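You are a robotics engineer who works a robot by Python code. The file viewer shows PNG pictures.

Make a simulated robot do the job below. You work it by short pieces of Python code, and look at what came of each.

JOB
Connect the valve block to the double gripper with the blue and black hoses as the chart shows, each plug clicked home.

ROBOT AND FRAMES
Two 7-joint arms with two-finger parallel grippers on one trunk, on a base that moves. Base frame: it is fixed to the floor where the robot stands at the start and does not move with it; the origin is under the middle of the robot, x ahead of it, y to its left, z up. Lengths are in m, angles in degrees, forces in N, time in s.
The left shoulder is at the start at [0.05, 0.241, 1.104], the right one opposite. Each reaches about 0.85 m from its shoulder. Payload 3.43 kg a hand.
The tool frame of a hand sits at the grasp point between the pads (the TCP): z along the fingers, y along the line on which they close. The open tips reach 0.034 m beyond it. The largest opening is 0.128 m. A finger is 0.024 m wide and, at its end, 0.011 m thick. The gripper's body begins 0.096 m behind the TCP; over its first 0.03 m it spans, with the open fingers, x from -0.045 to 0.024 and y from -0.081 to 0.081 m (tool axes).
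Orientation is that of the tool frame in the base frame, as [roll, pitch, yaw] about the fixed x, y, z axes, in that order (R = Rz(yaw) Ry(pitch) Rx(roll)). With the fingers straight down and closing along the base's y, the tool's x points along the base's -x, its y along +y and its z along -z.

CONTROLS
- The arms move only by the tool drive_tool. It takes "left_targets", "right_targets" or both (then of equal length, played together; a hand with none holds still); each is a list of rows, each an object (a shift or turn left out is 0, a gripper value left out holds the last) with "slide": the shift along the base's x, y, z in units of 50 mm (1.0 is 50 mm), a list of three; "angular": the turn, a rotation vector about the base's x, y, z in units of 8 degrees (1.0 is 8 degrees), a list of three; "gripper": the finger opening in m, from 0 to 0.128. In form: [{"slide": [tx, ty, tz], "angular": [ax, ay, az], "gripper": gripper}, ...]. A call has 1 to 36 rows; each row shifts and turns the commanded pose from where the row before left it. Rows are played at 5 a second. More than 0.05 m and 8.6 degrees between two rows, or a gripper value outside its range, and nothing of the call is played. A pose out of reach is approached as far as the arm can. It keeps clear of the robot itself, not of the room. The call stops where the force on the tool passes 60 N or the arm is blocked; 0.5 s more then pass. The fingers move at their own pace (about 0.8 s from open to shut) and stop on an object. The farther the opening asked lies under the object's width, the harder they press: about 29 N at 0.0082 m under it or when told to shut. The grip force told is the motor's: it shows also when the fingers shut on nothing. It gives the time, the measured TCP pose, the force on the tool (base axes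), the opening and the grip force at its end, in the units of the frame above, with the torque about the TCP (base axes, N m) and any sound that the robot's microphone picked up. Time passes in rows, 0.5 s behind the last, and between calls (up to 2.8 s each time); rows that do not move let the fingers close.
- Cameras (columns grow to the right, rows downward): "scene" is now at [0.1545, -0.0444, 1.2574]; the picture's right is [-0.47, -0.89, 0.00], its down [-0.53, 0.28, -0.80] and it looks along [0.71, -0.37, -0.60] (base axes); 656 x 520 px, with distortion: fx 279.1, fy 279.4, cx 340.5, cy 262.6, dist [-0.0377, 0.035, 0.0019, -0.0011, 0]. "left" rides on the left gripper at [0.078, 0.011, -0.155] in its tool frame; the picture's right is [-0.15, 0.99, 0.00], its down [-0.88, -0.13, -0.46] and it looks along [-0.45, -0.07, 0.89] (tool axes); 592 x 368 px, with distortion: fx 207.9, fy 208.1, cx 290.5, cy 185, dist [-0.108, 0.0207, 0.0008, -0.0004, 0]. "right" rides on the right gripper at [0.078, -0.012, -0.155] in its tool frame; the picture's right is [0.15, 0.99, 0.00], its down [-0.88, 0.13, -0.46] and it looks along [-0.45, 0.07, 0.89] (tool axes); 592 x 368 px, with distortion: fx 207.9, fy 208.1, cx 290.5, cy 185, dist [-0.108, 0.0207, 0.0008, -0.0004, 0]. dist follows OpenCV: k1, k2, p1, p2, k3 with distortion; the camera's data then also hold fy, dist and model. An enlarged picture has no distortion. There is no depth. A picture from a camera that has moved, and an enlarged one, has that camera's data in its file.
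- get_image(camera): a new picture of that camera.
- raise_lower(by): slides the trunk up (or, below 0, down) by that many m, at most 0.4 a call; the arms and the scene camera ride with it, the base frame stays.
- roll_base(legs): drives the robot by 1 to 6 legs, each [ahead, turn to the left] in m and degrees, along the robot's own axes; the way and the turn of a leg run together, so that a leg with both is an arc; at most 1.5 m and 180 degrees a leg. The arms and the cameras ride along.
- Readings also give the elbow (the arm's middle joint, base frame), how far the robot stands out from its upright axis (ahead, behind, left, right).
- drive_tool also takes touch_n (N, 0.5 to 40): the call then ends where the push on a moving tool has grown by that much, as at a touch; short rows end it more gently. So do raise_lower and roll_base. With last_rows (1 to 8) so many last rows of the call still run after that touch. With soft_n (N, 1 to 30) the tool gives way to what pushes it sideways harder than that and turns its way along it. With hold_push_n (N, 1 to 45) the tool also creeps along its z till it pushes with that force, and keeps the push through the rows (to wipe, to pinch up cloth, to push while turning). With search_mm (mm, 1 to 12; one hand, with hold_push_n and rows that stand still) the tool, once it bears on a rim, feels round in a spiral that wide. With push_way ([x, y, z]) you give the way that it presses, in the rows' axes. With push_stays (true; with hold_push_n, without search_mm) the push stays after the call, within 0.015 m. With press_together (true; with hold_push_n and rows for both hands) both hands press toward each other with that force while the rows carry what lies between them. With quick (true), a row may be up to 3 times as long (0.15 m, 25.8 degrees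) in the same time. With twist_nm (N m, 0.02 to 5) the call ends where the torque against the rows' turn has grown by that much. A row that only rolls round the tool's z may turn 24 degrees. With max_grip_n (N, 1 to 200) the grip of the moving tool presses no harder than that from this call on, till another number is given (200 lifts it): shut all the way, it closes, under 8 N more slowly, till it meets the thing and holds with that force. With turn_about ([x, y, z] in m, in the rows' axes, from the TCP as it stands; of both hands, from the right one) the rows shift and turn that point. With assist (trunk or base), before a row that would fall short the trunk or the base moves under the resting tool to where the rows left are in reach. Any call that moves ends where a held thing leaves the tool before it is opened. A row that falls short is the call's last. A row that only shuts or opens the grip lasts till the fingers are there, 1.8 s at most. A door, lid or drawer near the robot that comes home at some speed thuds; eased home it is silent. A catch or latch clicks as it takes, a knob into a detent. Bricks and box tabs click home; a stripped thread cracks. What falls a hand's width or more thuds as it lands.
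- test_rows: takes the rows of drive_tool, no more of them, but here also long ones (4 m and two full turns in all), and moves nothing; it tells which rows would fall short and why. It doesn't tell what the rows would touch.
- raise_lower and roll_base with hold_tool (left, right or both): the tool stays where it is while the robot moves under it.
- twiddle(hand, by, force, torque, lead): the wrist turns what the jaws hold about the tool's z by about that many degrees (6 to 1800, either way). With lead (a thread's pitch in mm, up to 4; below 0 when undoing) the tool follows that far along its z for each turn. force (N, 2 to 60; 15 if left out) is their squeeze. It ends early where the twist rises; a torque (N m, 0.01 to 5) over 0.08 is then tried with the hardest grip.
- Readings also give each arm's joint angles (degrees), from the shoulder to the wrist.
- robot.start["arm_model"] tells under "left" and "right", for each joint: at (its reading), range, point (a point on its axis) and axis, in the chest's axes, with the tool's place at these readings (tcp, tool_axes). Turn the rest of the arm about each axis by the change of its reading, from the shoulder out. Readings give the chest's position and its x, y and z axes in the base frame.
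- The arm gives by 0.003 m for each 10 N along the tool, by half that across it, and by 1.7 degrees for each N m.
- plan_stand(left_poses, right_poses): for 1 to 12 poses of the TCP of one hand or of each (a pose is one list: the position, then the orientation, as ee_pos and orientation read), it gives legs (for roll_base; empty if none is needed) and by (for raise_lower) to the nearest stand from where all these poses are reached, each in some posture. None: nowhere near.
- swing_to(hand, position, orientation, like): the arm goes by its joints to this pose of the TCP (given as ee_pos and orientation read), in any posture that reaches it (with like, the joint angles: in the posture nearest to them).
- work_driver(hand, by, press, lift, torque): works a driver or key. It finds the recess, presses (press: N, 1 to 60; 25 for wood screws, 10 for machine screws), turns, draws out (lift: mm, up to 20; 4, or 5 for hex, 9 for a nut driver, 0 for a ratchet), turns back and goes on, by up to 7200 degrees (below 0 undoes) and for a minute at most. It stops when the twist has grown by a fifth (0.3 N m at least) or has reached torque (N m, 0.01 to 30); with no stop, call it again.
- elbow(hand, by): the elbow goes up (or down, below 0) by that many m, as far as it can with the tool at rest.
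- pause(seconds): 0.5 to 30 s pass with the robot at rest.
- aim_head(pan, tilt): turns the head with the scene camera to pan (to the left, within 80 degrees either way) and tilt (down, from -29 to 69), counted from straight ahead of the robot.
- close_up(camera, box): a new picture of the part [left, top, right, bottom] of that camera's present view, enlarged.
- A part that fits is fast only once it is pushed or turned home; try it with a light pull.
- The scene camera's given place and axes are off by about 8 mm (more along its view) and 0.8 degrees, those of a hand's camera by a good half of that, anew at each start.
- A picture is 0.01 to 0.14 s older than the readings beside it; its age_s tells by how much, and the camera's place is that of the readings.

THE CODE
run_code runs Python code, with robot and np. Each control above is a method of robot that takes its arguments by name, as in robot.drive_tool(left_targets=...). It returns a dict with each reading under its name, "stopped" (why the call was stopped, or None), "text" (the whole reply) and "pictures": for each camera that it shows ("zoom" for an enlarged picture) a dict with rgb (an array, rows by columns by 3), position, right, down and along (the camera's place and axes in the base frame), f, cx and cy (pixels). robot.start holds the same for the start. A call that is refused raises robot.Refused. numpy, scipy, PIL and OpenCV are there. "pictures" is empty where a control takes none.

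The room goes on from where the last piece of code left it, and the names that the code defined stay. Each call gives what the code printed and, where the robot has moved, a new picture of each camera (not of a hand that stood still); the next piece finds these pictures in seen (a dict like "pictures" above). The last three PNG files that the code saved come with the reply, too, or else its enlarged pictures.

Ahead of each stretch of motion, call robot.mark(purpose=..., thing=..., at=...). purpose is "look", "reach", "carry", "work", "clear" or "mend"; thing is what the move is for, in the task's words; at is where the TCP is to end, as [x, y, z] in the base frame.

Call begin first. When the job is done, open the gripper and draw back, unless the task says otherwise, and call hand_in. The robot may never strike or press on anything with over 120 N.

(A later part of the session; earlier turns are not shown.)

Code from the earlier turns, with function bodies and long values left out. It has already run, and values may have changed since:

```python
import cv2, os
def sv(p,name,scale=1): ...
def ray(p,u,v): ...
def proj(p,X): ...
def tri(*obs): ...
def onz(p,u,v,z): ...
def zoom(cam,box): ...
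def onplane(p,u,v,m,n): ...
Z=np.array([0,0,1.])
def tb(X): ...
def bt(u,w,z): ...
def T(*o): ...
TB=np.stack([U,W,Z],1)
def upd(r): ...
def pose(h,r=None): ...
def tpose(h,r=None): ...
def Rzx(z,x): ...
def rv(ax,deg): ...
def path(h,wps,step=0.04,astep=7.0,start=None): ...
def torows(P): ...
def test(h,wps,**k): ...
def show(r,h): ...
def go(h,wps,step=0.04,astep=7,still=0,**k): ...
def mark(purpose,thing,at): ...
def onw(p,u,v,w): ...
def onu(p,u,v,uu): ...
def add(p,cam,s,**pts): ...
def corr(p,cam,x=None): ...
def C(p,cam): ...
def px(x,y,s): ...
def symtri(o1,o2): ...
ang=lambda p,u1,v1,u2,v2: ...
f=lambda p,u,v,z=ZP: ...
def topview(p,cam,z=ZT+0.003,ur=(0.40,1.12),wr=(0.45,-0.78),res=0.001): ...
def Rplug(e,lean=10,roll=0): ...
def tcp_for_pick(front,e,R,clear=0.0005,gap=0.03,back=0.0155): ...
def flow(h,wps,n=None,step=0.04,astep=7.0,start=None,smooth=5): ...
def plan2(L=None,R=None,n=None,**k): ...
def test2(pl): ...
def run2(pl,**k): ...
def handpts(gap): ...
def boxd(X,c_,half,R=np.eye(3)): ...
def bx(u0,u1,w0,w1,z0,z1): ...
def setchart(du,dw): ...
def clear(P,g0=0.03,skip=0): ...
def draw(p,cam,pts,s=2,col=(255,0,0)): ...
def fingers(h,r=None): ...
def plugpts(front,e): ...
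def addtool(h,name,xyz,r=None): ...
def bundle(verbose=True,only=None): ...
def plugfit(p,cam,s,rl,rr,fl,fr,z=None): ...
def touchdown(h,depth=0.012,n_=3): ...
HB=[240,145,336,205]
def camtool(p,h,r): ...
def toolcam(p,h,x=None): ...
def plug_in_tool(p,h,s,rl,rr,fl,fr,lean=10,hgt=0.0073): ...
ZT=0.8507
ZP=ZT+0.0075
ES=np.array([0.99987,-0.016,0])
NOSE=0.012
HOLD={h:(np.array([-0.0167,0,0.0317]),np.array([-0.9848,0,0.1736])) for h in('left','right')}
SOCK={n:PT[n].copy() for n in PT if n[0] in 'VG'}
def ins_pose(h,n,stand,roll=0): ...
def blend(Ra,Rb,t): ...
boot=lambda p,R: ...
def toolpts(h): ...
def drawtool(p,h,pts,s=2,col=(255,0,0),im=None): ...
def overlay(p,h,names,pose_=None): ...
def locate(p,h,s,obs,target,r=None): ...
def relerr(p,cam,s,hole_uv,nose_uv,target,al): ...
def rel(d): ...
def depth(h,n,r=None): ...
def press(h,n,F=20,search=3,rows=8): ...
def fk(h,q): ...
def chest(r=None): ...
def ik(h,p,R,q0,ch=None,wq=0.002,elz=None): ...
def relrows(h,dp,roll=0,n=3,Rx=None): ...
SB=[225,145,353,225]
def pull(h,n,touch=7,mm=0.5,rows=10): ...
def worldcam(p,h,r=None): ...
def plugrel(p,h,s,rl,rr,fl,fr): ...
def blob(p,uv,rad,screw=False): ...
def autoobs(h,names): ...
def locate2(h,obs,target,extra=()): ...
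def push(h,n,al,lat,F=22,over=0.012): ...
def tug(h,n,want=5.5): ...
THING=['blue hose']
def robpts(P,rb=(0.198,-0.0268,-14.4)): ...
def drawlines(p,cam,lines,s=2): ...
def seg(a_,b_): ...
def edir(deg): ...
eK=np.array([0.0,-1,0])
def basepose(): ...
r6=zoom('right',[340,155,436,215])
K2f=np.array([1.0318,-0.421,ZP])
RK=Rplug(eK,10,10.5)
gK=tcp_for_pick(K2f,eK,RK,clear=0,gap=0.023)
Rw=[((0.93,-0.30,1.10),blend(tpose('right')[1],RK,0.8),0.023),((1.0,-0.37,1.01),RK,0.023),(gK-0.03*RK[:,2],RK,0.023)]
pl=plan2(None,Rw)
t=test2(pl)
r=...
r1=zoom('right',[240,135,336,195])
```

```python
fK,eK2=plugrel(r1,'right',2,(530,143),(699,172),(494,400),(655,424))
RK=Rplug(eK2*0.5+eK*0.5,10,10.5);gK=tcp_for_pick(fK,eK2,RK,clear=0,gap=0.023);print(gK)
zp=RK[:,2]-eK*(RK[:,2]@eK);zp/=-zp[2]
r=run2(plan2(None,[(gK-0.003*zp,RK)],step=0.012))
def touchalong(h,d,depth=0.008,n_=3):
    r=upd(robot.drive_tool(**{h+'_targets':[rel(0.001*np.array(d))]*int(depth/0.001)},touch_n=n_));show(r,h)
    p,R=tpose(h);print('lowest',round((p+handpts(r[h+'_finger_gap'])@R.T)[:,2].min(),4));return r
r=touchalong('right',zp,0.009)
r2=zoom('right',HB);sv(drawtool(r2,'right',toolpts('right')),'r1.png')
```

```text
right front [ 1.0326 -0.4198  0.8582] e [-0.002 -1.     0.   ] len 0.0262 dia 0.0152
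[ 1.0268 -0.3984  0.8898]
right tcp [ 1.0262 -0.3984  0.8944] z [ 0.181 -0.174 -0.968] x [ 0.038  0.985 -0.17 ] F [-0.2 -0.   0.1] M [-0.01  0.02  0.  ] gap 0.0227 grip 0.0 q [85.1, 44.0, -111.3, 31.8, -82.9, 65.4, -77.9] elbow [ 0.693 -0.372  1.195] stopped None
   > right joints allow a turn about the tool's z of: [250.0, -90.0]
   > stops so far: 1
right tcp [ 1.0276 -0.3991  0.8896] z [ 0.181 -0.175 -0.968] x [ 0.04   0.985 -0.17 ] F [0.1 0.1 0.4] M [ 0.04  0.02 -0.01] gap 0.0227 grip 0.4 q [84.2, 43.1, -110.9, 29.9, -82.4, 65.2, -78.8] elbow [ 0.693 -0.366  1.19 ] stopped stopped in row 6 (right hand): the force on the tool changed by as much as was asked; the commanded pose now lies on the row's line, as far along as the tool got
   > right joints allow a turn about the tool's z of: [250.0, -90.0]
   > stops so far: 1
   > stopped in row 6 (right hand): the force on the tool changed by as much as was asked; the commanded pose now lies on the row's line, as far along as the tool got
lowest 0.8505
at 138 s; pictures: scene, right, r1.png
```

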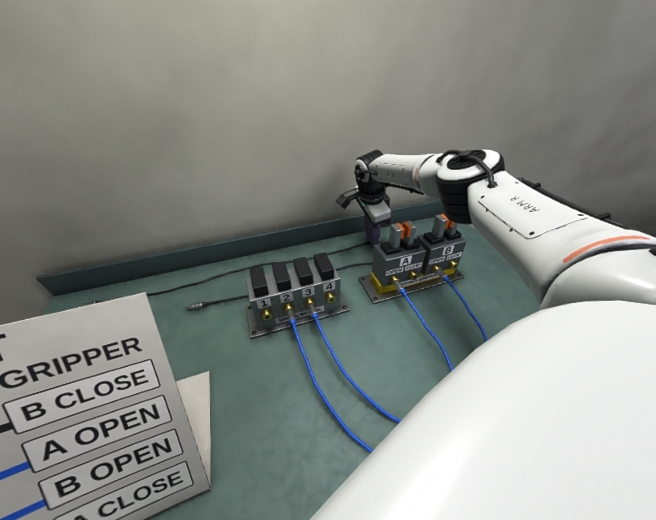

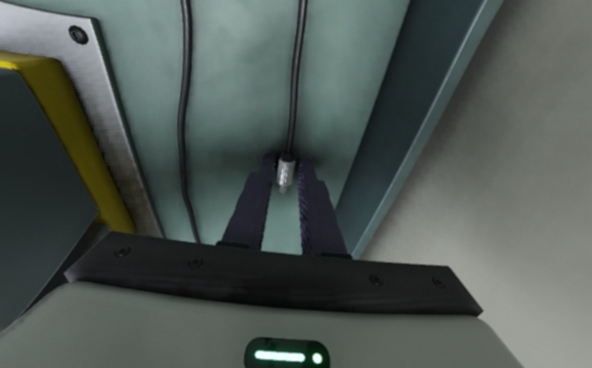

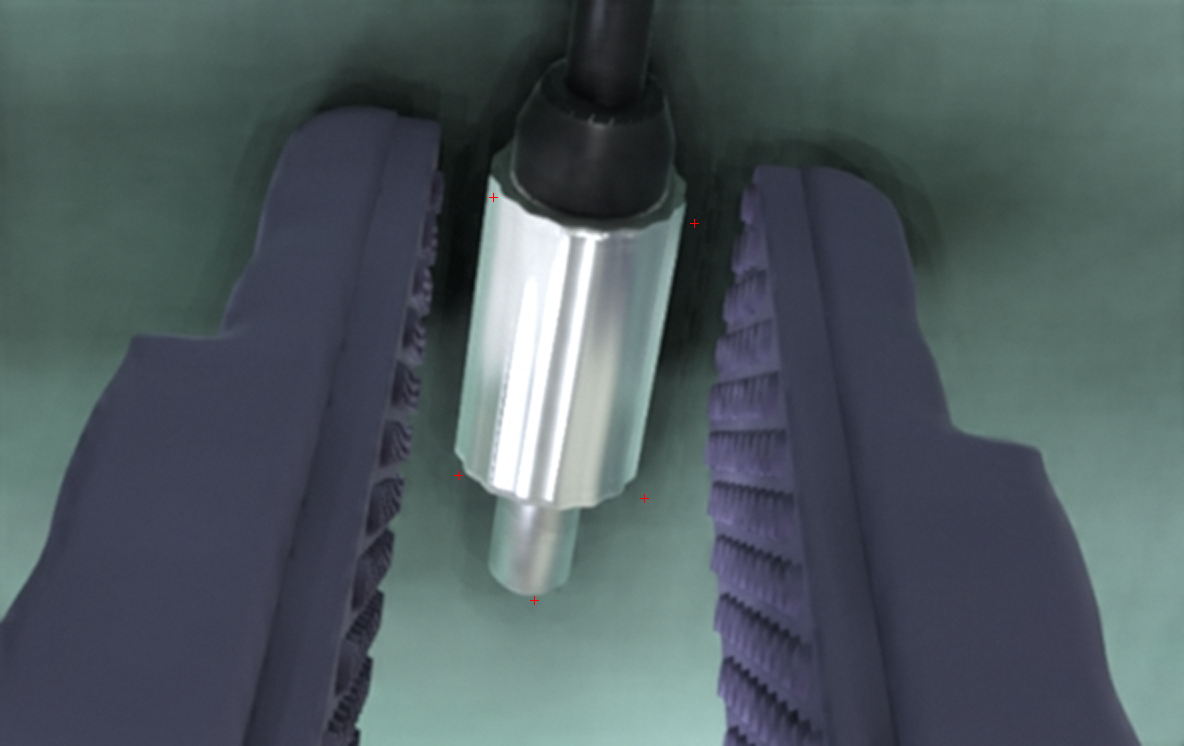

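```python
r=upd(robot.drive_tool(right_targets=[dict(rel(0.0007*zp),gripper=0.0),{'gripper':0.0}]));show(r,'right')
r3=zoom('right',HB)
HOLD['right']=(np.array([-0.0157,0,0.0345]),HOLD['right'][1]);sv(drawtool(r3,'right',toolpts('right')),'r1.png')
def Rfwd(yaw,pitch):
    """fingers pointing at azimuth yaw, pitch degrees above level; camera underneath"""
    z_=np.cos(np.radians(pitch))*edir(yaw)+np.sin(np.radians(pitch))*Z
    x_=np.sin(np.radians(pitch))*edir(yaw)-np.cos(np.radians(pitch))*Z
    return Rzx(z_,x_)
RT=Rfwd(5,0)
Rw=[((1.0,-0.37,1.04),RK),((0.99,-0.30,1.33),blend(RK,RT,0.55)),((0.985,-0.25,1.58),RT),((0.96,-0.24,1.70),Rfwd(5,8))]
pl=plan2(None,Rw,step=0.028,astep=6);test2(pl);clear(flow('right',Rw,n=60),0.015,2)
Rw2=[((0.87,-0.21,1.77),Rfwd(12,12)),((0.70,-0.08,1.75),Rfwd(30,8)),((0.60,-0.025,1.68),Rfwd(35,0))]
Rw3=[((0.60,-0.04,1.61),Rfwd(35,0)),((0.66,-0.24,1.45),Rfwd(15,-20)),((0.68,-0.44,1.24),Rfwd(0,-50)),((0.69,-0.53,1.07),Rfwd(-10,-68)),((0.72,-0.43,0.985),ins_pose('right','G2',0.007,-4)[1]),ins_pose('right','G2',0.007,-4)]
rows=torows(path('right',Rw+Rw2+Rw3,step=0.1,astep=20));print(len(rows),robot.test_rows(right_targets=rows[:36])['text'])
```

```text
right tcp [ 1.0275 -0.399   0.8892] z [ 0.181 -0.175 -0.968] x [ 0.04   0.985 -0.17 ] F [-0.8 -0.1  1.5] M [ 0.03  0.01 -0.03] gap 0.0136 grip 28.9 q [84.2, 43.1, -110.8, 29.9, -82.4, 65.2, -78.8] elbow [ 0.693 -0.366  1.19 ] stopped None
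   > right joints allow a turn about the tool's z of: [250.0, -90.0]
   > stops so far: 1
32 rows: every row is in reach
{'grip': (0.0456, 2), 'jaws': (0.0565, 2), 'table': (0.0182, 2), 'upstand': (0.0394, 2), 'wall': (0.0525, 2)}
30 right hand would fall short: row 24, 25, 26, 27 (row 24: joint 1, 6 at its end (1 is at the shoulder); short by 0.069 m and 8.0 degrees; another posture of the arm reaches the last pose; with assist the robot looks for a place from which the rows are in reach)
at 139 s; pictures: scene, right, r1.png
```

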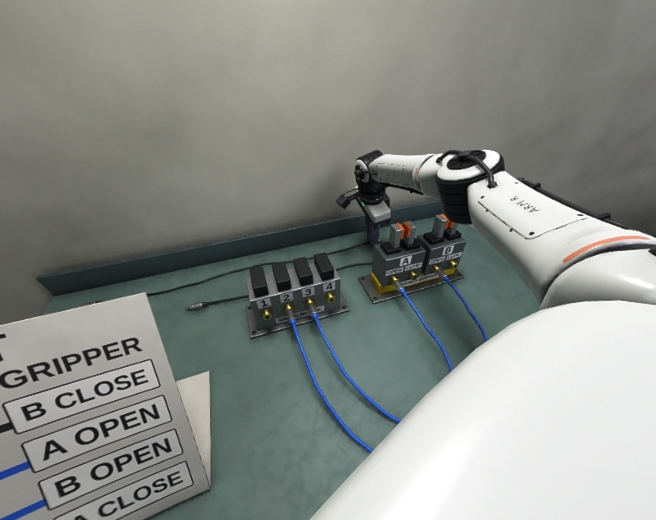

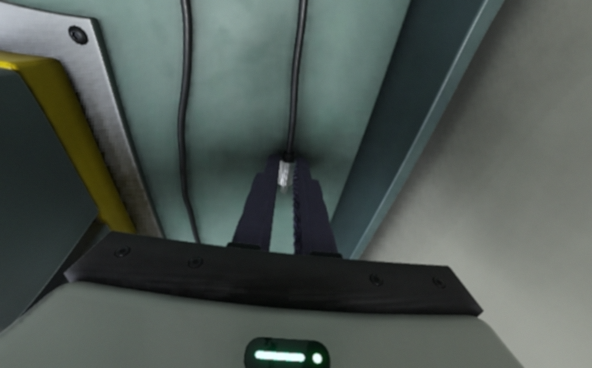

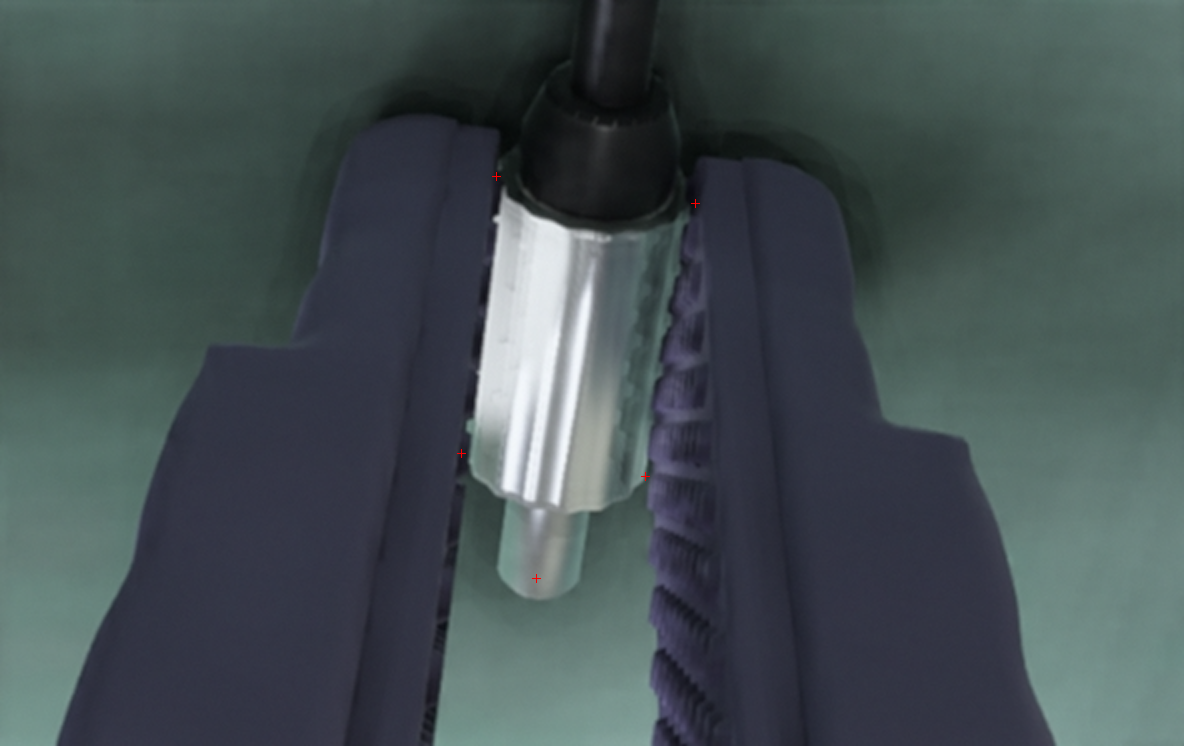

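```python
pG,QG=ins_pose('right','G2',0.007,-4)
def tryall(Rw3):
    rows=torows(path('right',Rw+Rw2,step=0.2,astep=40))
    P=path('right',Rw3,step=0.07,astep=15,start=(np.array(Rw2[-1][0]),Rw2[-1][1]));n0=len(rows);rows+=torows(P)
    print(n0,len(rows),robot.test_rows(right_targets=rows[:36])['text'])
V={}
V[0]=[((0.60,-0.04,1.61),Rfwd(35,0)),((0.70,-0.24,1.45),Rfwd(20,-5)),((0.74,-0.42,1.24),Rfwd(10,-25)),((0.72,-0.50,1.07),Rfwd(0,-55)),((0.72,-0.43,0.985),QG),(pG,QG)]
V[1]=[((0.60,-0.04,1.61),Rfwd(35,0)),((0.70,-0.24,1.45),Rfwd(30,-10)),((0.72,-0.42,1.24),Rfwd(25,-35)),((0.70,-0.52,1.07),Rfwd(10,-60)),((0.72,-0.43,0.985),QG),(pG,QG)]
V[2]=[((0.60,-0.04,1.61),Rfwd(35,0)),((0.74,-0.22,1.45),Rfwd(15,-15)),((0.76,-0.40,1.24),Rfwd(5,-45)),((0.73,-0.48,1.07),Rfwd(0,-68)),((0.72,-0.43,0.985),QG),(pG,QG)]
for k_,v in V.items(): print(k_);tryall(v)
```

```text
0
10 26 every row is in reach
1
10 26 right hand would fall short: row 20, 21, 22, 23, 24 (row 20: joint 1, 7 at its end (1 is at the shoulder); short by 0.024 m and 2.0 degrees; another posture of the arm reaches the last pose; with assist the robot looks for a place from which the rows are in reach)
2
10 26 every row is in reach
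at 139 s; pictures: scene
```

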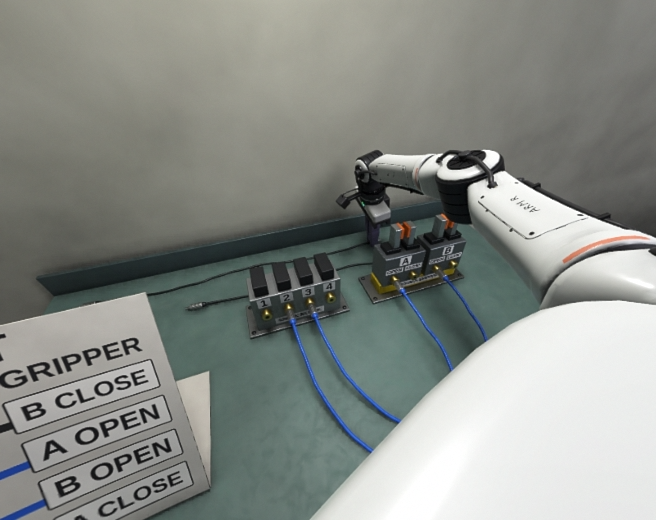

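```python
mark('carry','black hose',Rw[-1][0])
r=run2(pl)
```

```text
right tcp [ 0.9612 -0.2417  1.6987] z [0.987 0.086 0.137] x [ 0.137  0.01  -0.991] F [-0.3  0.2 -0.9] M [-0.01 -0.01 -0.04] gap 0.0136 grip 29.2 q [152.2, 40.1, -104.3, 59.1, -115.7, 52.6, -144.4] elbow [ 0.58  -0.395  1.441] stopped None
   > right joints allow a turn about the tool's z of: [340.0, -30.0]
   > stops so far: 1
at 146 s; pictures: scene, right
```

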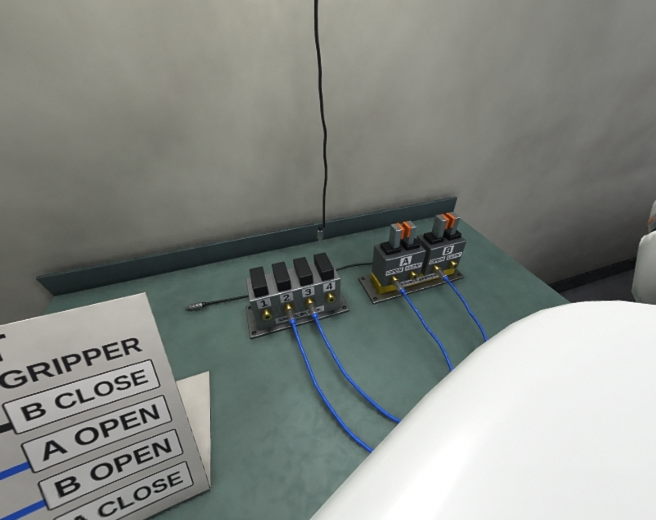

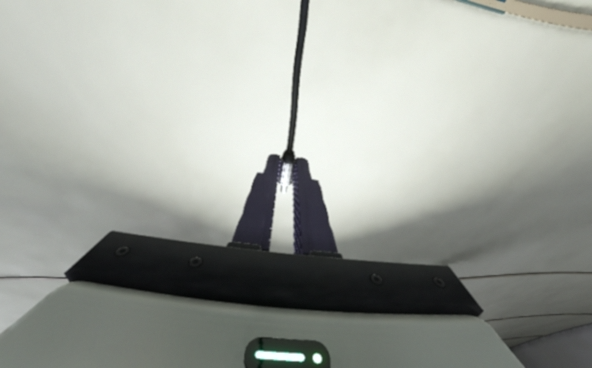

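```python
print(onu(C(seen['scene'],'scene'),320,241,1.0))
Rw2=[((0.90,-0.22,1.785),Rfwd(10,12)),((0.79,-0.16,1.785),Rfwd(20,10)),((0.62,-0.05,1.72),Rfwd(33,3)),((0.585,-0.03,1.66),Rfwd(35,0))]
pl=plan2(None,Rw2,step=0.024,astep=6);t=test2(pl)
mark('carry','black hose',Rw2[-1][0])
if 'every row' in t['text']: r=run2(pl)
```

```text
[ 1.     -0.2304  0.9254]
23 rows: every row is in reach
right tcp [ 0.5841 -0.0301  1.6611] z [0.818 0.575 0.003] x [ 0.005 -0.001 -1.   ] F [ 0.3 -0.8 -1.3] M [ 0.01 -0.03 -0.01] gap 0.0136 grip 28.9 q [156.9, 28.9, -62.8, 93.4, -102.4, 93.7, -122.1] elbow [ 0.543 -0.354  1.484] stopped None
   > right joints allow a turn about the tool's z of: [10.0, -50.0]
   > stops so far: 1
at 155 s; pictures: scene, right
```

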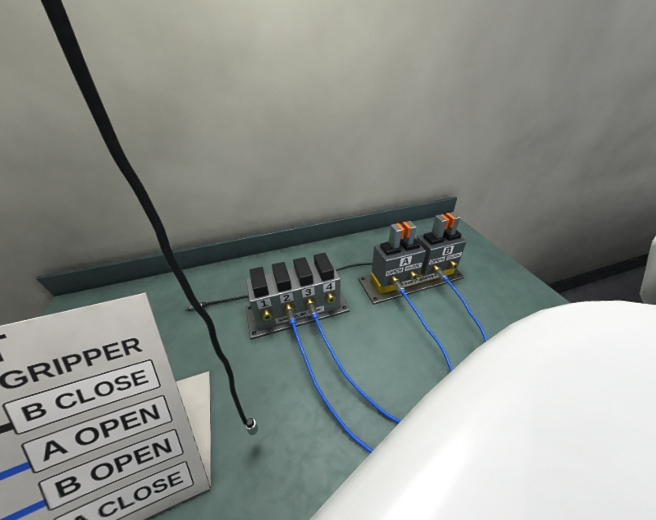

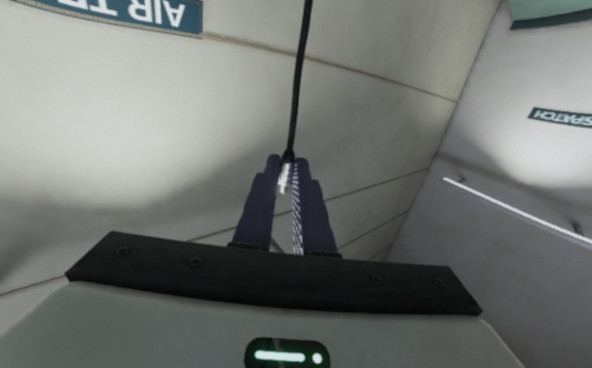

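```python
for roll in(0,-8,-15): print(roll,ik('right',*ins_pose('right','G4',-0.025,roll),[88,80,-97,100,-87,72,-150],elz=1.22))
pG,QG=ins_pose('right','G4',0.007,-8)
Rw3=[((0.585,-0.04,1.615),Rfwd(35,0)),((0.60,-0.14,1.55),Rfwd(28,-3)),((0.70,-0.27,1.43),Rfwd(15,-12)),((0.74,-0.45,1.23),Rfwd(5,-35)),((0.72,-0.54,1.06),Rfwd(0,-62)),(pG-0.035*ES+[0,-0.005,0.02],QG),(pG,QG)]
pl=plan2(None,Rw3,step=0.032,astep=6);t=test2(pl);F_=flow('right',Rw3,n=34,step=0.032,astep=6);clear(F_,0.015)
tail=np.array([0.62,0.0,ZT]);print([round(float(np.linalg.norm(p+R@(HOLD['right'][0]+NOSE*HOLD['right'][1])-tail)),3) for p,R,_ in F_])
```

```text
0 (array([  91.,  104., -100.,   98.,  -94.,   72., -163.]), 0.0, array([ 0.457, -0.572,  1.22 ]))
-8 (array([  91.,  102., -101.,  103., -104.,   75., -155.]), 0.0, array([ 0.468, -0.57 ,  1.22 ]))
-15 (array([  91.,  100., -102.,  107., -112.,   79., -149.]), 0.0, array([ 0.48 , -0.567,  1.22 ]))
32 rows: right hand would fall short: row 4, 5, 6 (row 4: the arm would meet the robot's body; short by 0.03 m and 2.0 degrees; another posture of the arm reaches the last pose; with assist the robot looks for a place from which the rows are in reach)
{'grip': (0.0388, 34), 'jaws': (0.0426, 34), 'table': (0.0535, 34)}
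[0.838, 0.826, 0.804, 0.781, 0.766, 0.752, 0.739, 0.725, 0.712, 0.699, 0.689, 0.679, 0.671, 0.662, 0.652, 0.641, 0.632, 0.624, 0.618, 0.613, 0.61, 0.609, 0.608, 0.602, 0.596, 0.592, 0.589, 0.588, 0.587, 0.581, 0.568, 0.555, 0.546, 0.546, 0.547]
at 158 s; pictures: scene
```

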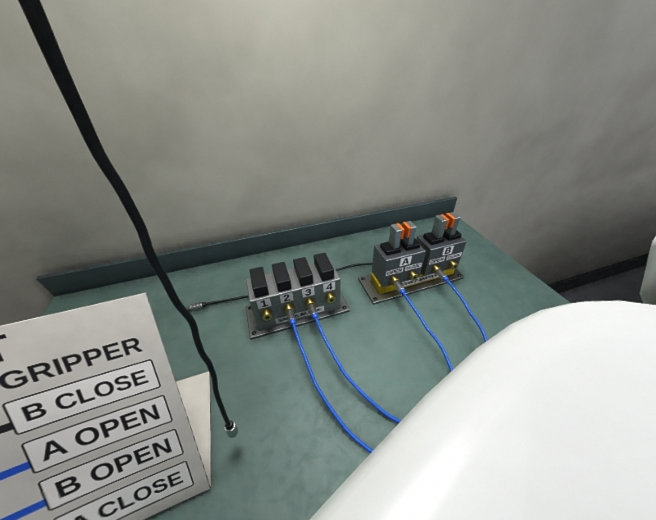

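```python
Rw3=[((0.60,-0.05,1.615),Rfwd(37,0)),((0.64,-0.15,1.54),Rfwd(30,-5)),((0.71,-0.28,1.42),Rfwd(15,-14)),((0.74,-0.45,1.23),Rfwd(5,-35)),((0.72,-0.54,1.06),Rfwd(0,-62)),(pG-0.035*ES+[0,-0.005,0.02],QG),(pG,QG)]
pl=plan2(None,Rw3,step=0.03,astep=6);t=test2(pl)
mark('carry','black hose',pG)
if 'every row' in t['text']:
    r=run2(pl)
    r4=zoom('right',SB);sv(overlay(r4,'right',['G3','G4']),'r1.png')
```

```text
34 rows: every row is in reach
right tcp [ 0.7575 -0.509   0.9415] z [ 0.171 -0.145 -0.975] x [-0.985 -0.005 -0.172] F [-0.2 -0.9  0.4] M [ 0.01 -0.02  0.01] gap 0.0136 grip 28.8 q [114.8, 110.5, -117.1, 110.2, -110.8, 83.6, -156.2] elbow [ 0.433 -0.572  1.178] stopped None
   > right joints allow a turn about the tool's z of: [350.0, -10.0]
   > stops so far: 1
at 169 s; pictures: scene, right, r1.png
```

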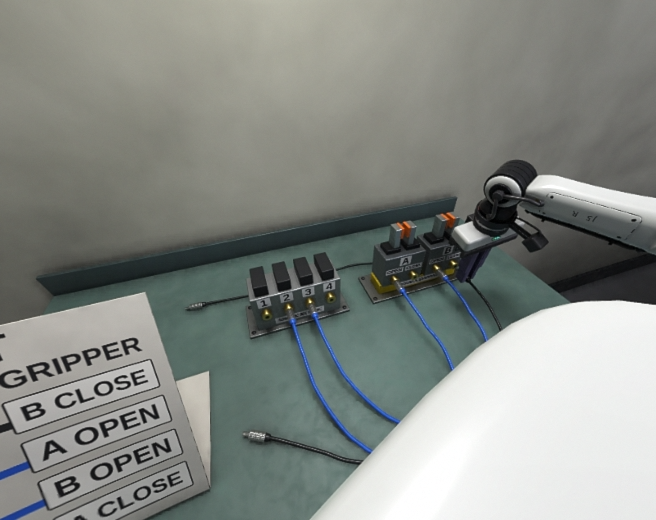

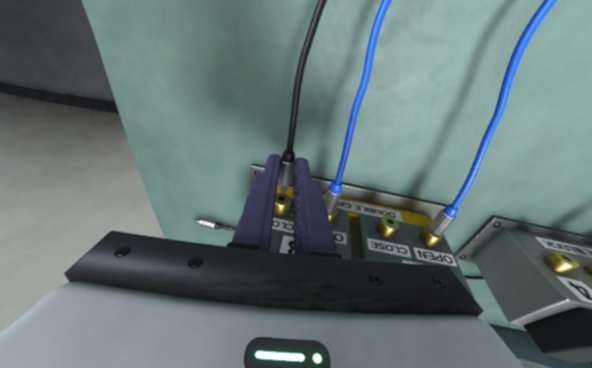

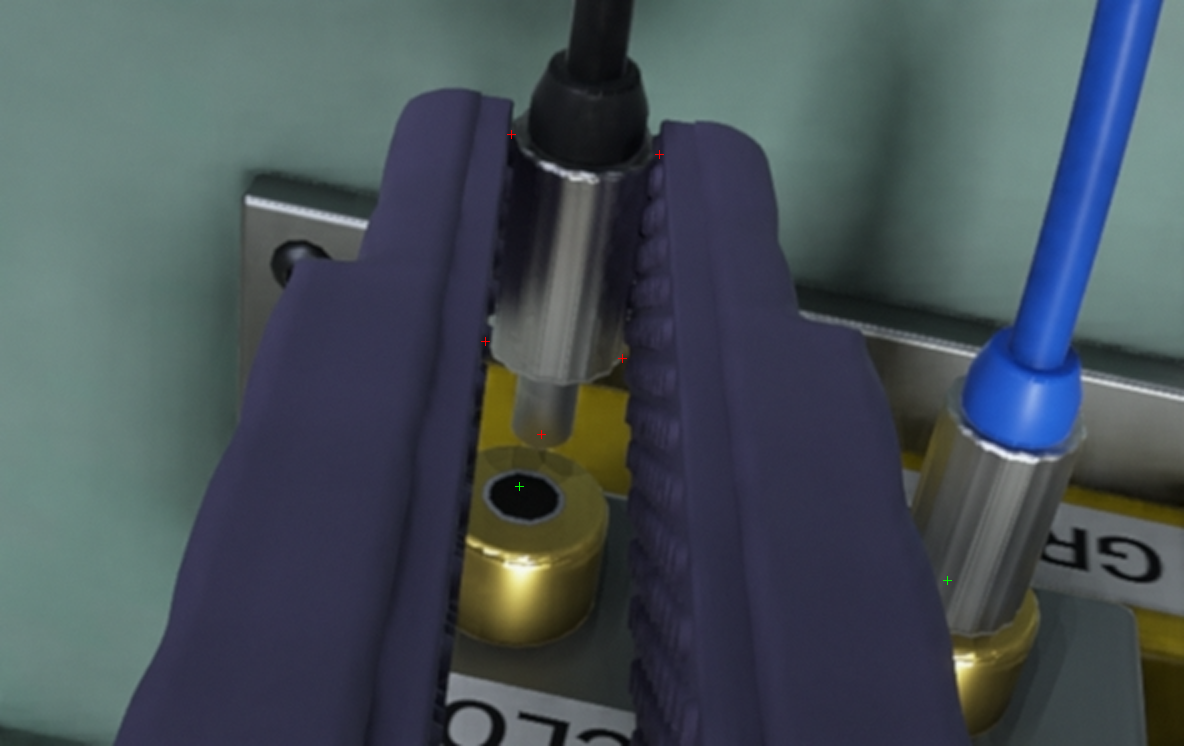

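```python
HOLD['right']=(np.array([-0.0153,0.0002,0.0344]),HOLD['right'][1])
oR,tr_=autoobs('right',['G4','G2','V4','vFR','gFL']);sv(tr_,'t2.png')
aR=locate2('right',oR,'G4')
z11=zoom('scene',[425,240,505,300]);sv(z11,'z11.png',1.8)
z14=zoom('scene',[215,405,295,465]);sv(z14,'z14.png',1.8)
```

```text
right pose fix mm [ 0.21 -0.98 -1.71] res [ 0.3  0.1 -1.  -0.2 -0.4  0.8  0.3 -0.5  5.4 -1.9] | along 8.1 lateral mm [-0.01 -0.82  2.25] axis [ 0.9997 -0.0216 -0.0031]
at 169 s; pictures: t2.png, z11.png, z14.png
```

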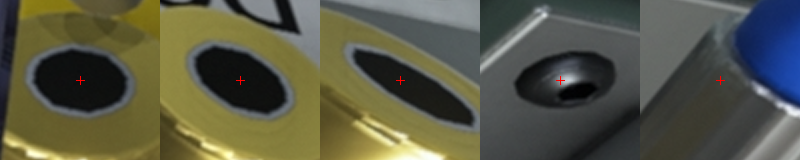

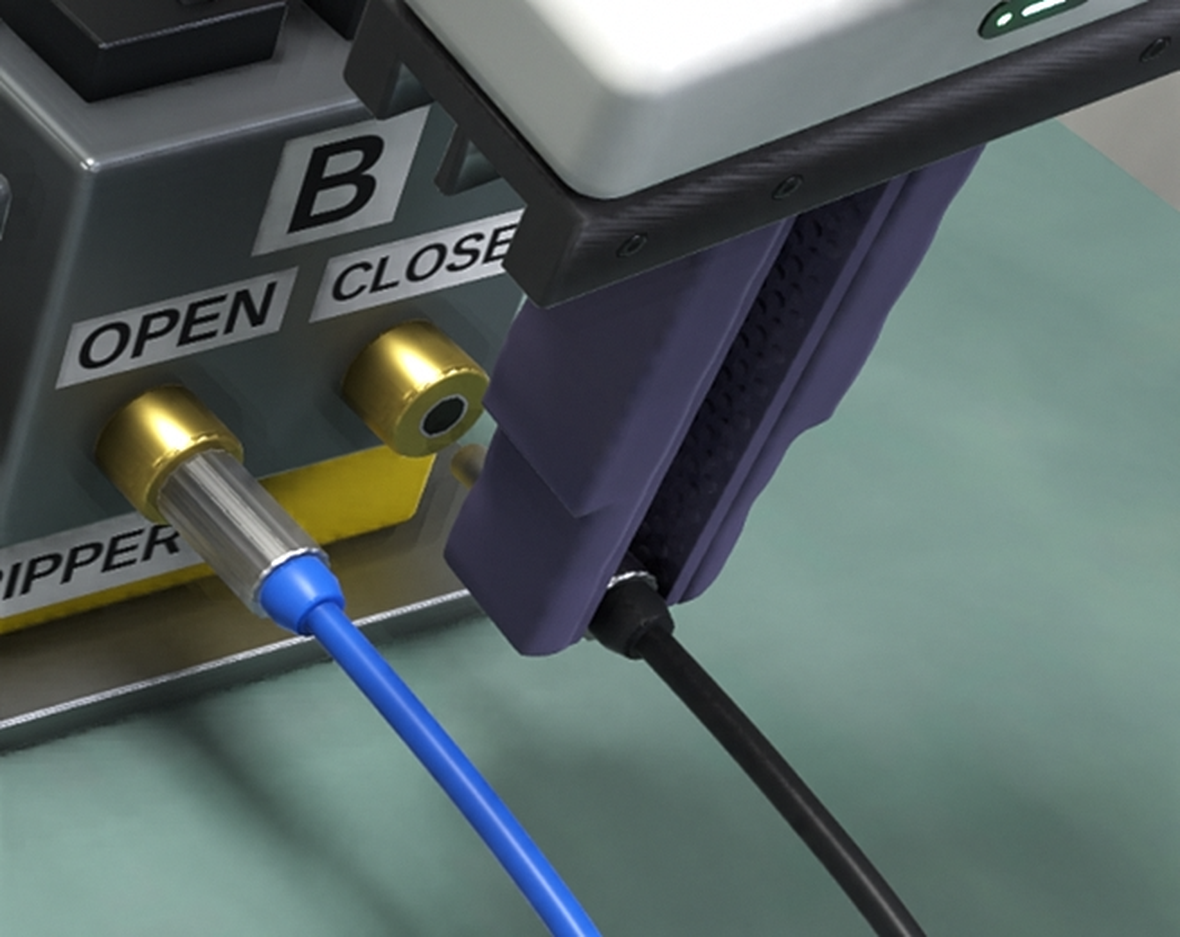

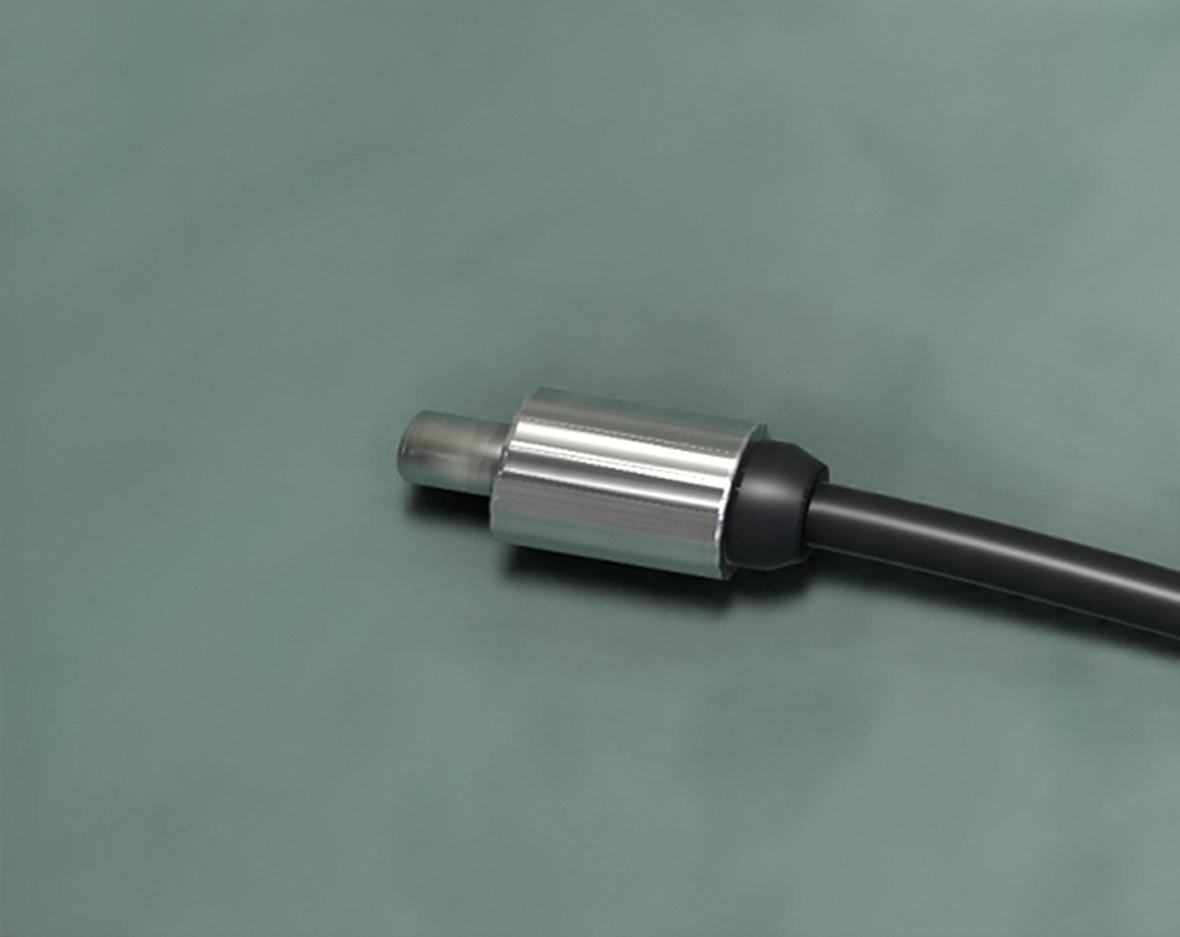

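```python
aR=locate2('right',[o for o in oR if o[0]!='gFL'],'G4')
def anchored(q,uv,X):
    q=dict(q);o,d=ray(q,*uv);v=TB@X-o;q['position']=o+(v-d*(v@d));return q
def nosecheck(views,target):
    X,e=tri(*[(anchored(q,px(*hole,s),SOCK[target]),*px(*nose,s)) for q,s,hole,nose in views]);d=SOCK[target]-tb(X)
    print('along',round(d@ES*1000,1),'lateral',((d-(d@ES)*ES)*1000).round(2),e)
nosecheck([(worldcam(r4,'right'),2,(524,496),(544,432)),(C(z11,'scene'),1.8,(445,415),(467,461))],'G4')
nosecheck([(worldcam(r4,'right'),2,(524,496),(600,74)),(C(z11,'scene'),1.8,(445,415),(651,635))],'G4')
fL,eL=plugfit(z14,'scene',1.8,(767,425),(725,579),(540,388),(497,537),ZP)
```

```text
right pose fix mm [ 0.24 -1.02 -1.85] res [ 0.5 -0.  -0.7 -0.3 -0.1  0.6  0.5 -0.8] | along 8.0 lateral mm [-0.01 -0.8   2.32] axis [ 0.9998 -0.0215 -0.0011]
along 8.0 lateral [-0.01 -0.92  2.93] [0.0004, 0.0004]
along 54.2 lateral [-0.02 -1.27  2.04] [0.0, 0.0]
front [0.6229 0.014  0.8582] e [0.4934 0.8698 0.    ] len 0.0262 dia 0.015
at 169 s; pictures: none, as the robot has not moved
```

```python
r=push('right','G4',0.008,np.array([0,-0.0009,0.0026]))
if 'snap' in r['text'] or 'click' in r['text']: r=tug('right','G4')
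r5=zoom('right',SB);sv(r5,'r1.png',1.5)
```

```text
right tcp [ 0.7804 -0.5091  0.942 ] z [ 0.138 -0.144 -0.98 ] x [-0.99  -0.    -0.139] F [-4.4 -1.   2.4] M [-0.07  0.03  0.02] gap 0.0136 grip 28.6 q [113.7, 104.3, -117.3, 103.7, -107.2, 83.2, -156.7] elbow [ 0.463 -0.57   1.19 ] stopped stopped in row 17 (right hand): the force on the tool changed by as much as was asked; the commanded pose now lies on the row's line, as far along as the tool got
   > right joints allow a turn about the tool's z of: [330.0, -10.0]
   > heard: snap
   > stops so far: 1
   > stopped in row 17 (right hand): the force on the tool changed by as much as was asked; the commanded pose now lies on the row's line, as far along as the tool got
nose in by mm 13.6 lateral [ 0.   1.9 -1. ]
right tcp [ 0.7799 -0.5091  0.9417] z [ 0.148 -0.144 -0.978] x [-0.989 -0.003 -0.15 ] F [ 4.6 -0.7 -0.2] M [-0.01 -0.17  0.02] gap 0.0136 grip 28.7 q [113.5, 105.1, -116.9, 104.7, -107.9, 82.7, -156.5] elbow [ 0.458 -0.572  1.191] stopped None
   > right joints allow a turn about the tool's z of: [330.0, -10.0]
   > stops so far: 1
nose in by mm 13.5 lateral [ 0.  2. -1.]
at 174 s; pictures: scene, right, r1.png
```

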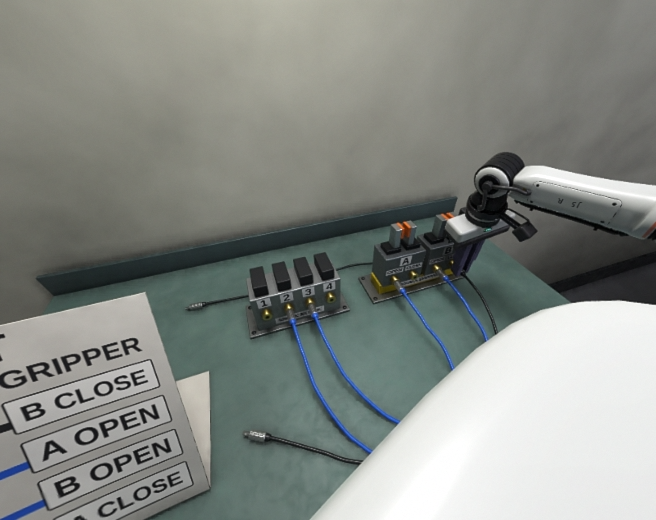

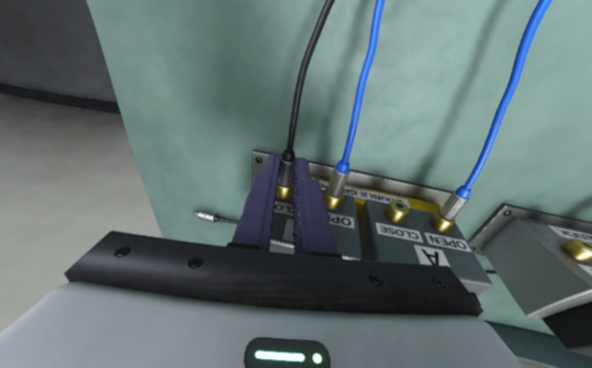

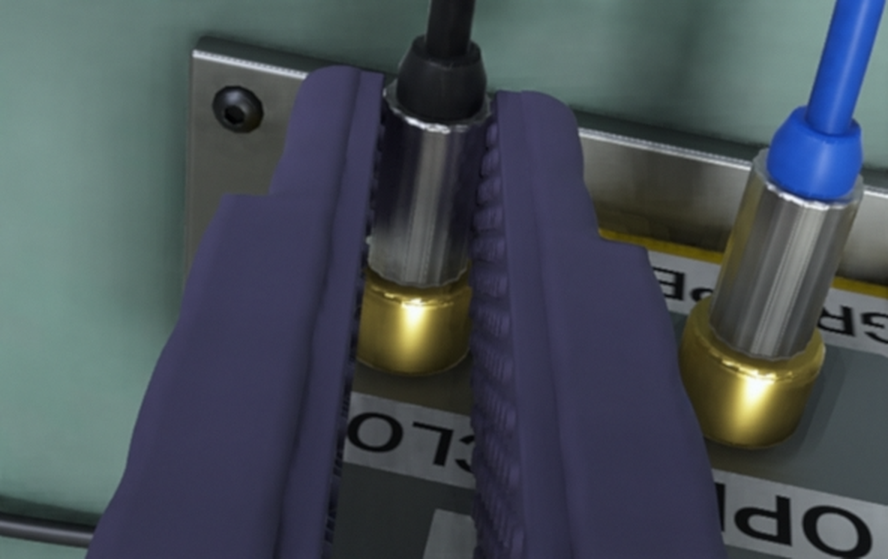

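```python
r7=zoom('right',[165,185,261,245]);z14=zoom('scene',[215,405,295,465])
q=worldcam(r7,'right');sv(r7,'r7.png',2);sv(z14,'z14.png',1.8)
K1f=np.array([0.939,-0.657,ZP]);eK=np.array([0.02,-1,0])
for az,lean,roll in((-90,10,10),(-90,12,10),(-90,15,8),(-90,15,10),(-90,20,5),(-90,20,0),(-90,25,0),(-80,15,5),(-75,20,0)):
    RK=Rplug(edir(az),lean,roll);gK=tcp_for_pick(K1f,edir(az),RK,clear=0,gap=0.023)
    print(az,lean,roll,ik('right',gK,RK,[88,80,-97,40,-87,72,-100],elz=1.2),end=' ');clear([(gK,RK,0.023)])
```

```text
-90 10 10 (array([  83.,   68., -115.,   30.,  -71.,   60., -106.]), 0.0, array([ 0.627, -0.479,  1.199])) {'grip': (0.0114, 0), 'jaws': (0.0153, 0), 'table': (-0.0, 0)}
-90 12 10 (array([  83.,   69., -111.,   34.,  -78.,   60., -102.]), 0.0, array([ 0.622, -0.485,  1.2  ])) {'grip': (0.0071, 0), 'jaws': (0.0127, 0), 'table': (-0.0, 0)}
-90 15 8 (array([  84.,   67., -113.,   33.,  -80.,   61.,  -99.]), 0.0, array([ 0.631, -0.476,  1.199])) {'grip': (0.0052, 0), 'jaws': (0.0182, 0), 'table': (-0.0, 0)}
-90 15 10 (array([  82.,   70., -107.,   39.,  -86.,   60.,  -96.]), 0.0, array([ 0.617, -0.489,  1.2  ])) {'grip': (0.0004, 0), 'jaws': (0.0118, 0), 'table': (-0.0, 0)}
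-90 20 5 (array([  85.,   63., -120.,   32.,  -81.,   62.,  -95.]), 0.0, array([ 0.644, -0.46 ,  1.199])) {'grip': (0.0131, 0), 'jaws': (0.028, 0), 'table': (0.0, 0)}
-90 20 0 (array([  75.,   51., -103.,    8.,  -86.,   70., -109.]), 4.6, array([ 0.673, -0.409,  1.165])) {'grip': (0.0203, 0), 'jaws': (0.0327, 0), 'table': (-0.0, 0)}
-90 25 0 (array([  85.,   49., -162.,   18.,  -41.,   62., -103.]), 0.0, array([ 0.677, -0.407,  1.187])) {'grip': (0.0073, 0), 'jaws': (0.0179, 0), 'table': (-0.0, 0)}
-80 15 5 (array([  84.,   66., -115.,   32.,  -77.,   61., -112.]), 0.0, array([ 0.632, -0.474,  1.199])) {'grip': (0.0031, 0), 'jaws': (0.0032, 0), 'table': (-0.0, 0)}
-75 20 0 (array([  84.,   65., -116.,   34.,  -84.,   62., -110.]), 0.0, array([ 0.637, -0.469,  1.199])) {'grip': (-0.0076, 0), 'jaws': (-0.0042, 0), 'table': (-0.0, 0)}
at 174 s; pictures: r7.png, z14.png
```

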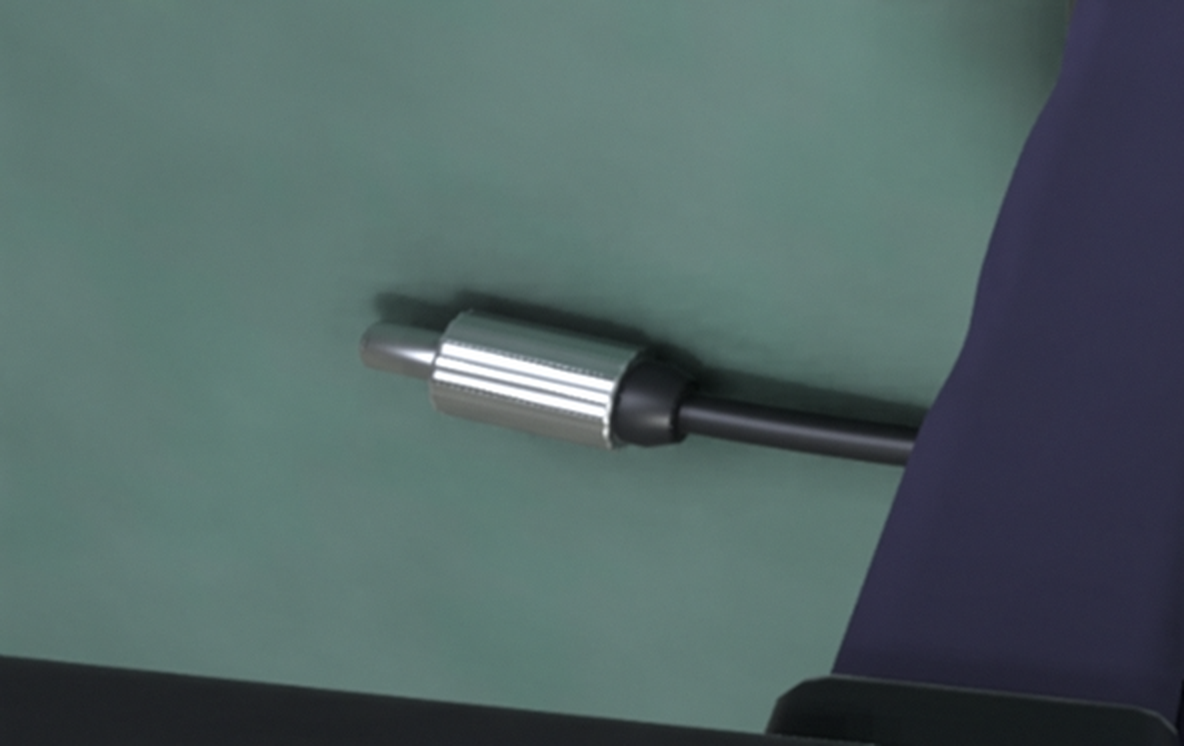

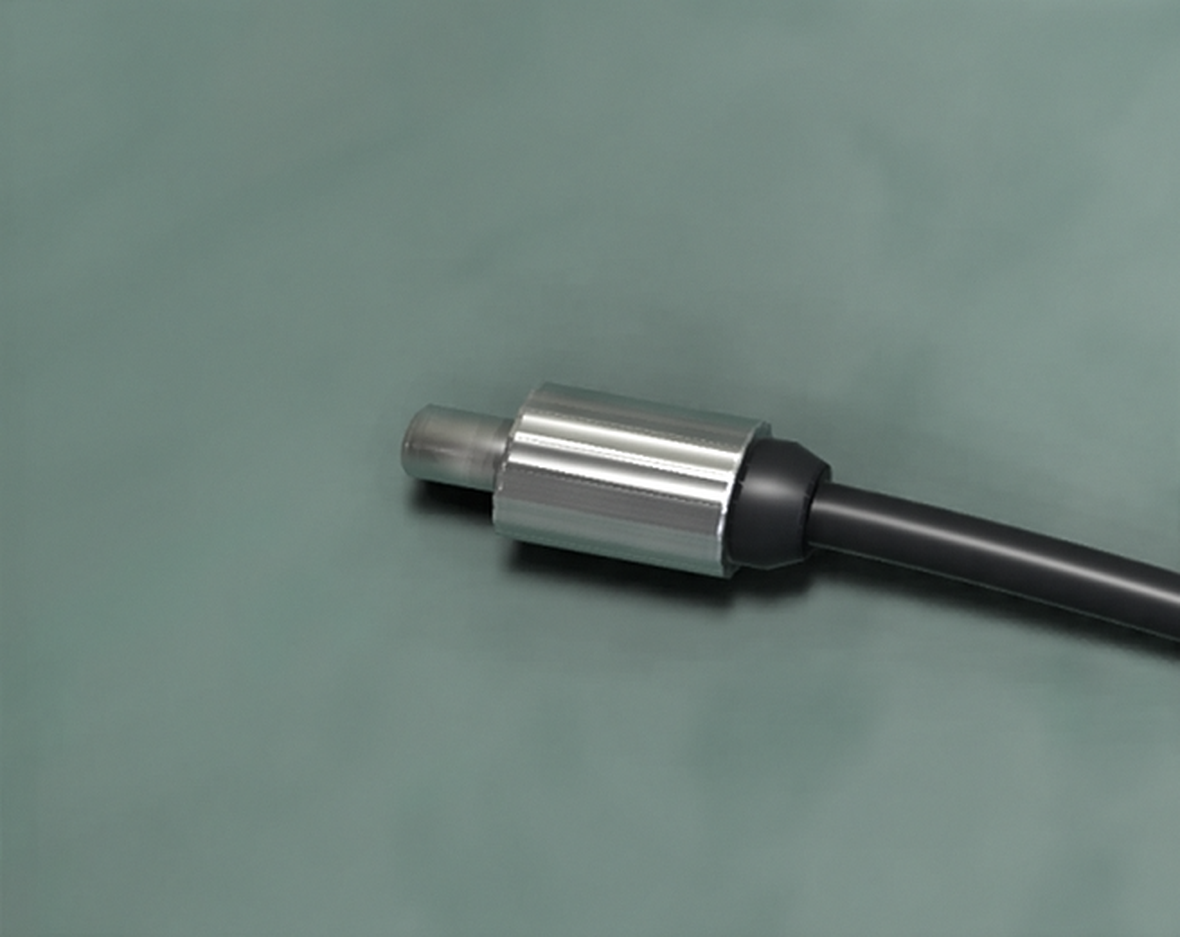

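```python
K1f,eK=plugrel(r7,'right',2,(645,350),(613,450),(466,311),(434,408))
fL,eL=plugfit(z14,'scene',1.8,(770,423),(727,577),(544,383),(500,533),ZP)
z15=zoom('scene',[425,140,565,300])
def wire(p,cam,t,R,boxes,s=1.8):
    im=cv2.resize(np.ascontiguousarray(p['rgb']),None,fx=s,fy=s,interpolation=cv2.INTER_CUBIC);q=C(p,cam)
    for (x0,x1,y0,y1,z0,z1),col in boxes:
        V_=np.array([[x,y,z] for x in(x0,x1) for y in(y0,y1) for z in(z0,z1)]);uv=((proj(q,(t+V_@R.T)@TB.T)+.5)*s-.5).round().astype(int)
        for i in range(8):
            for b_ in(1,2,4):
                if not i&b_: cv2.line(im,tuple(int(v) for v in uv[i]),tuple(int(v) for v in uv[i|b_]),col,1)
    return im
sv(wire(z15,'scene',*tpose('right'),[((-.047,.026,-.081,.081,-.16,-.096),(255,0,0)),((.06,.105,-.035,.035,-.19,-.14),(255,255,0))]),'w.png')
```

```text
right front [ 0.9355 -0.6535  0.8582] e [-0.0204 -0.9998  0.    ] len 0.026 dia 0.0227
front [0.6236 0.0137 0.8582] e [0.5016 0.8651 0.    ] len 0.0261 dia 0.0151
at 174 s; pictures: w.png
```

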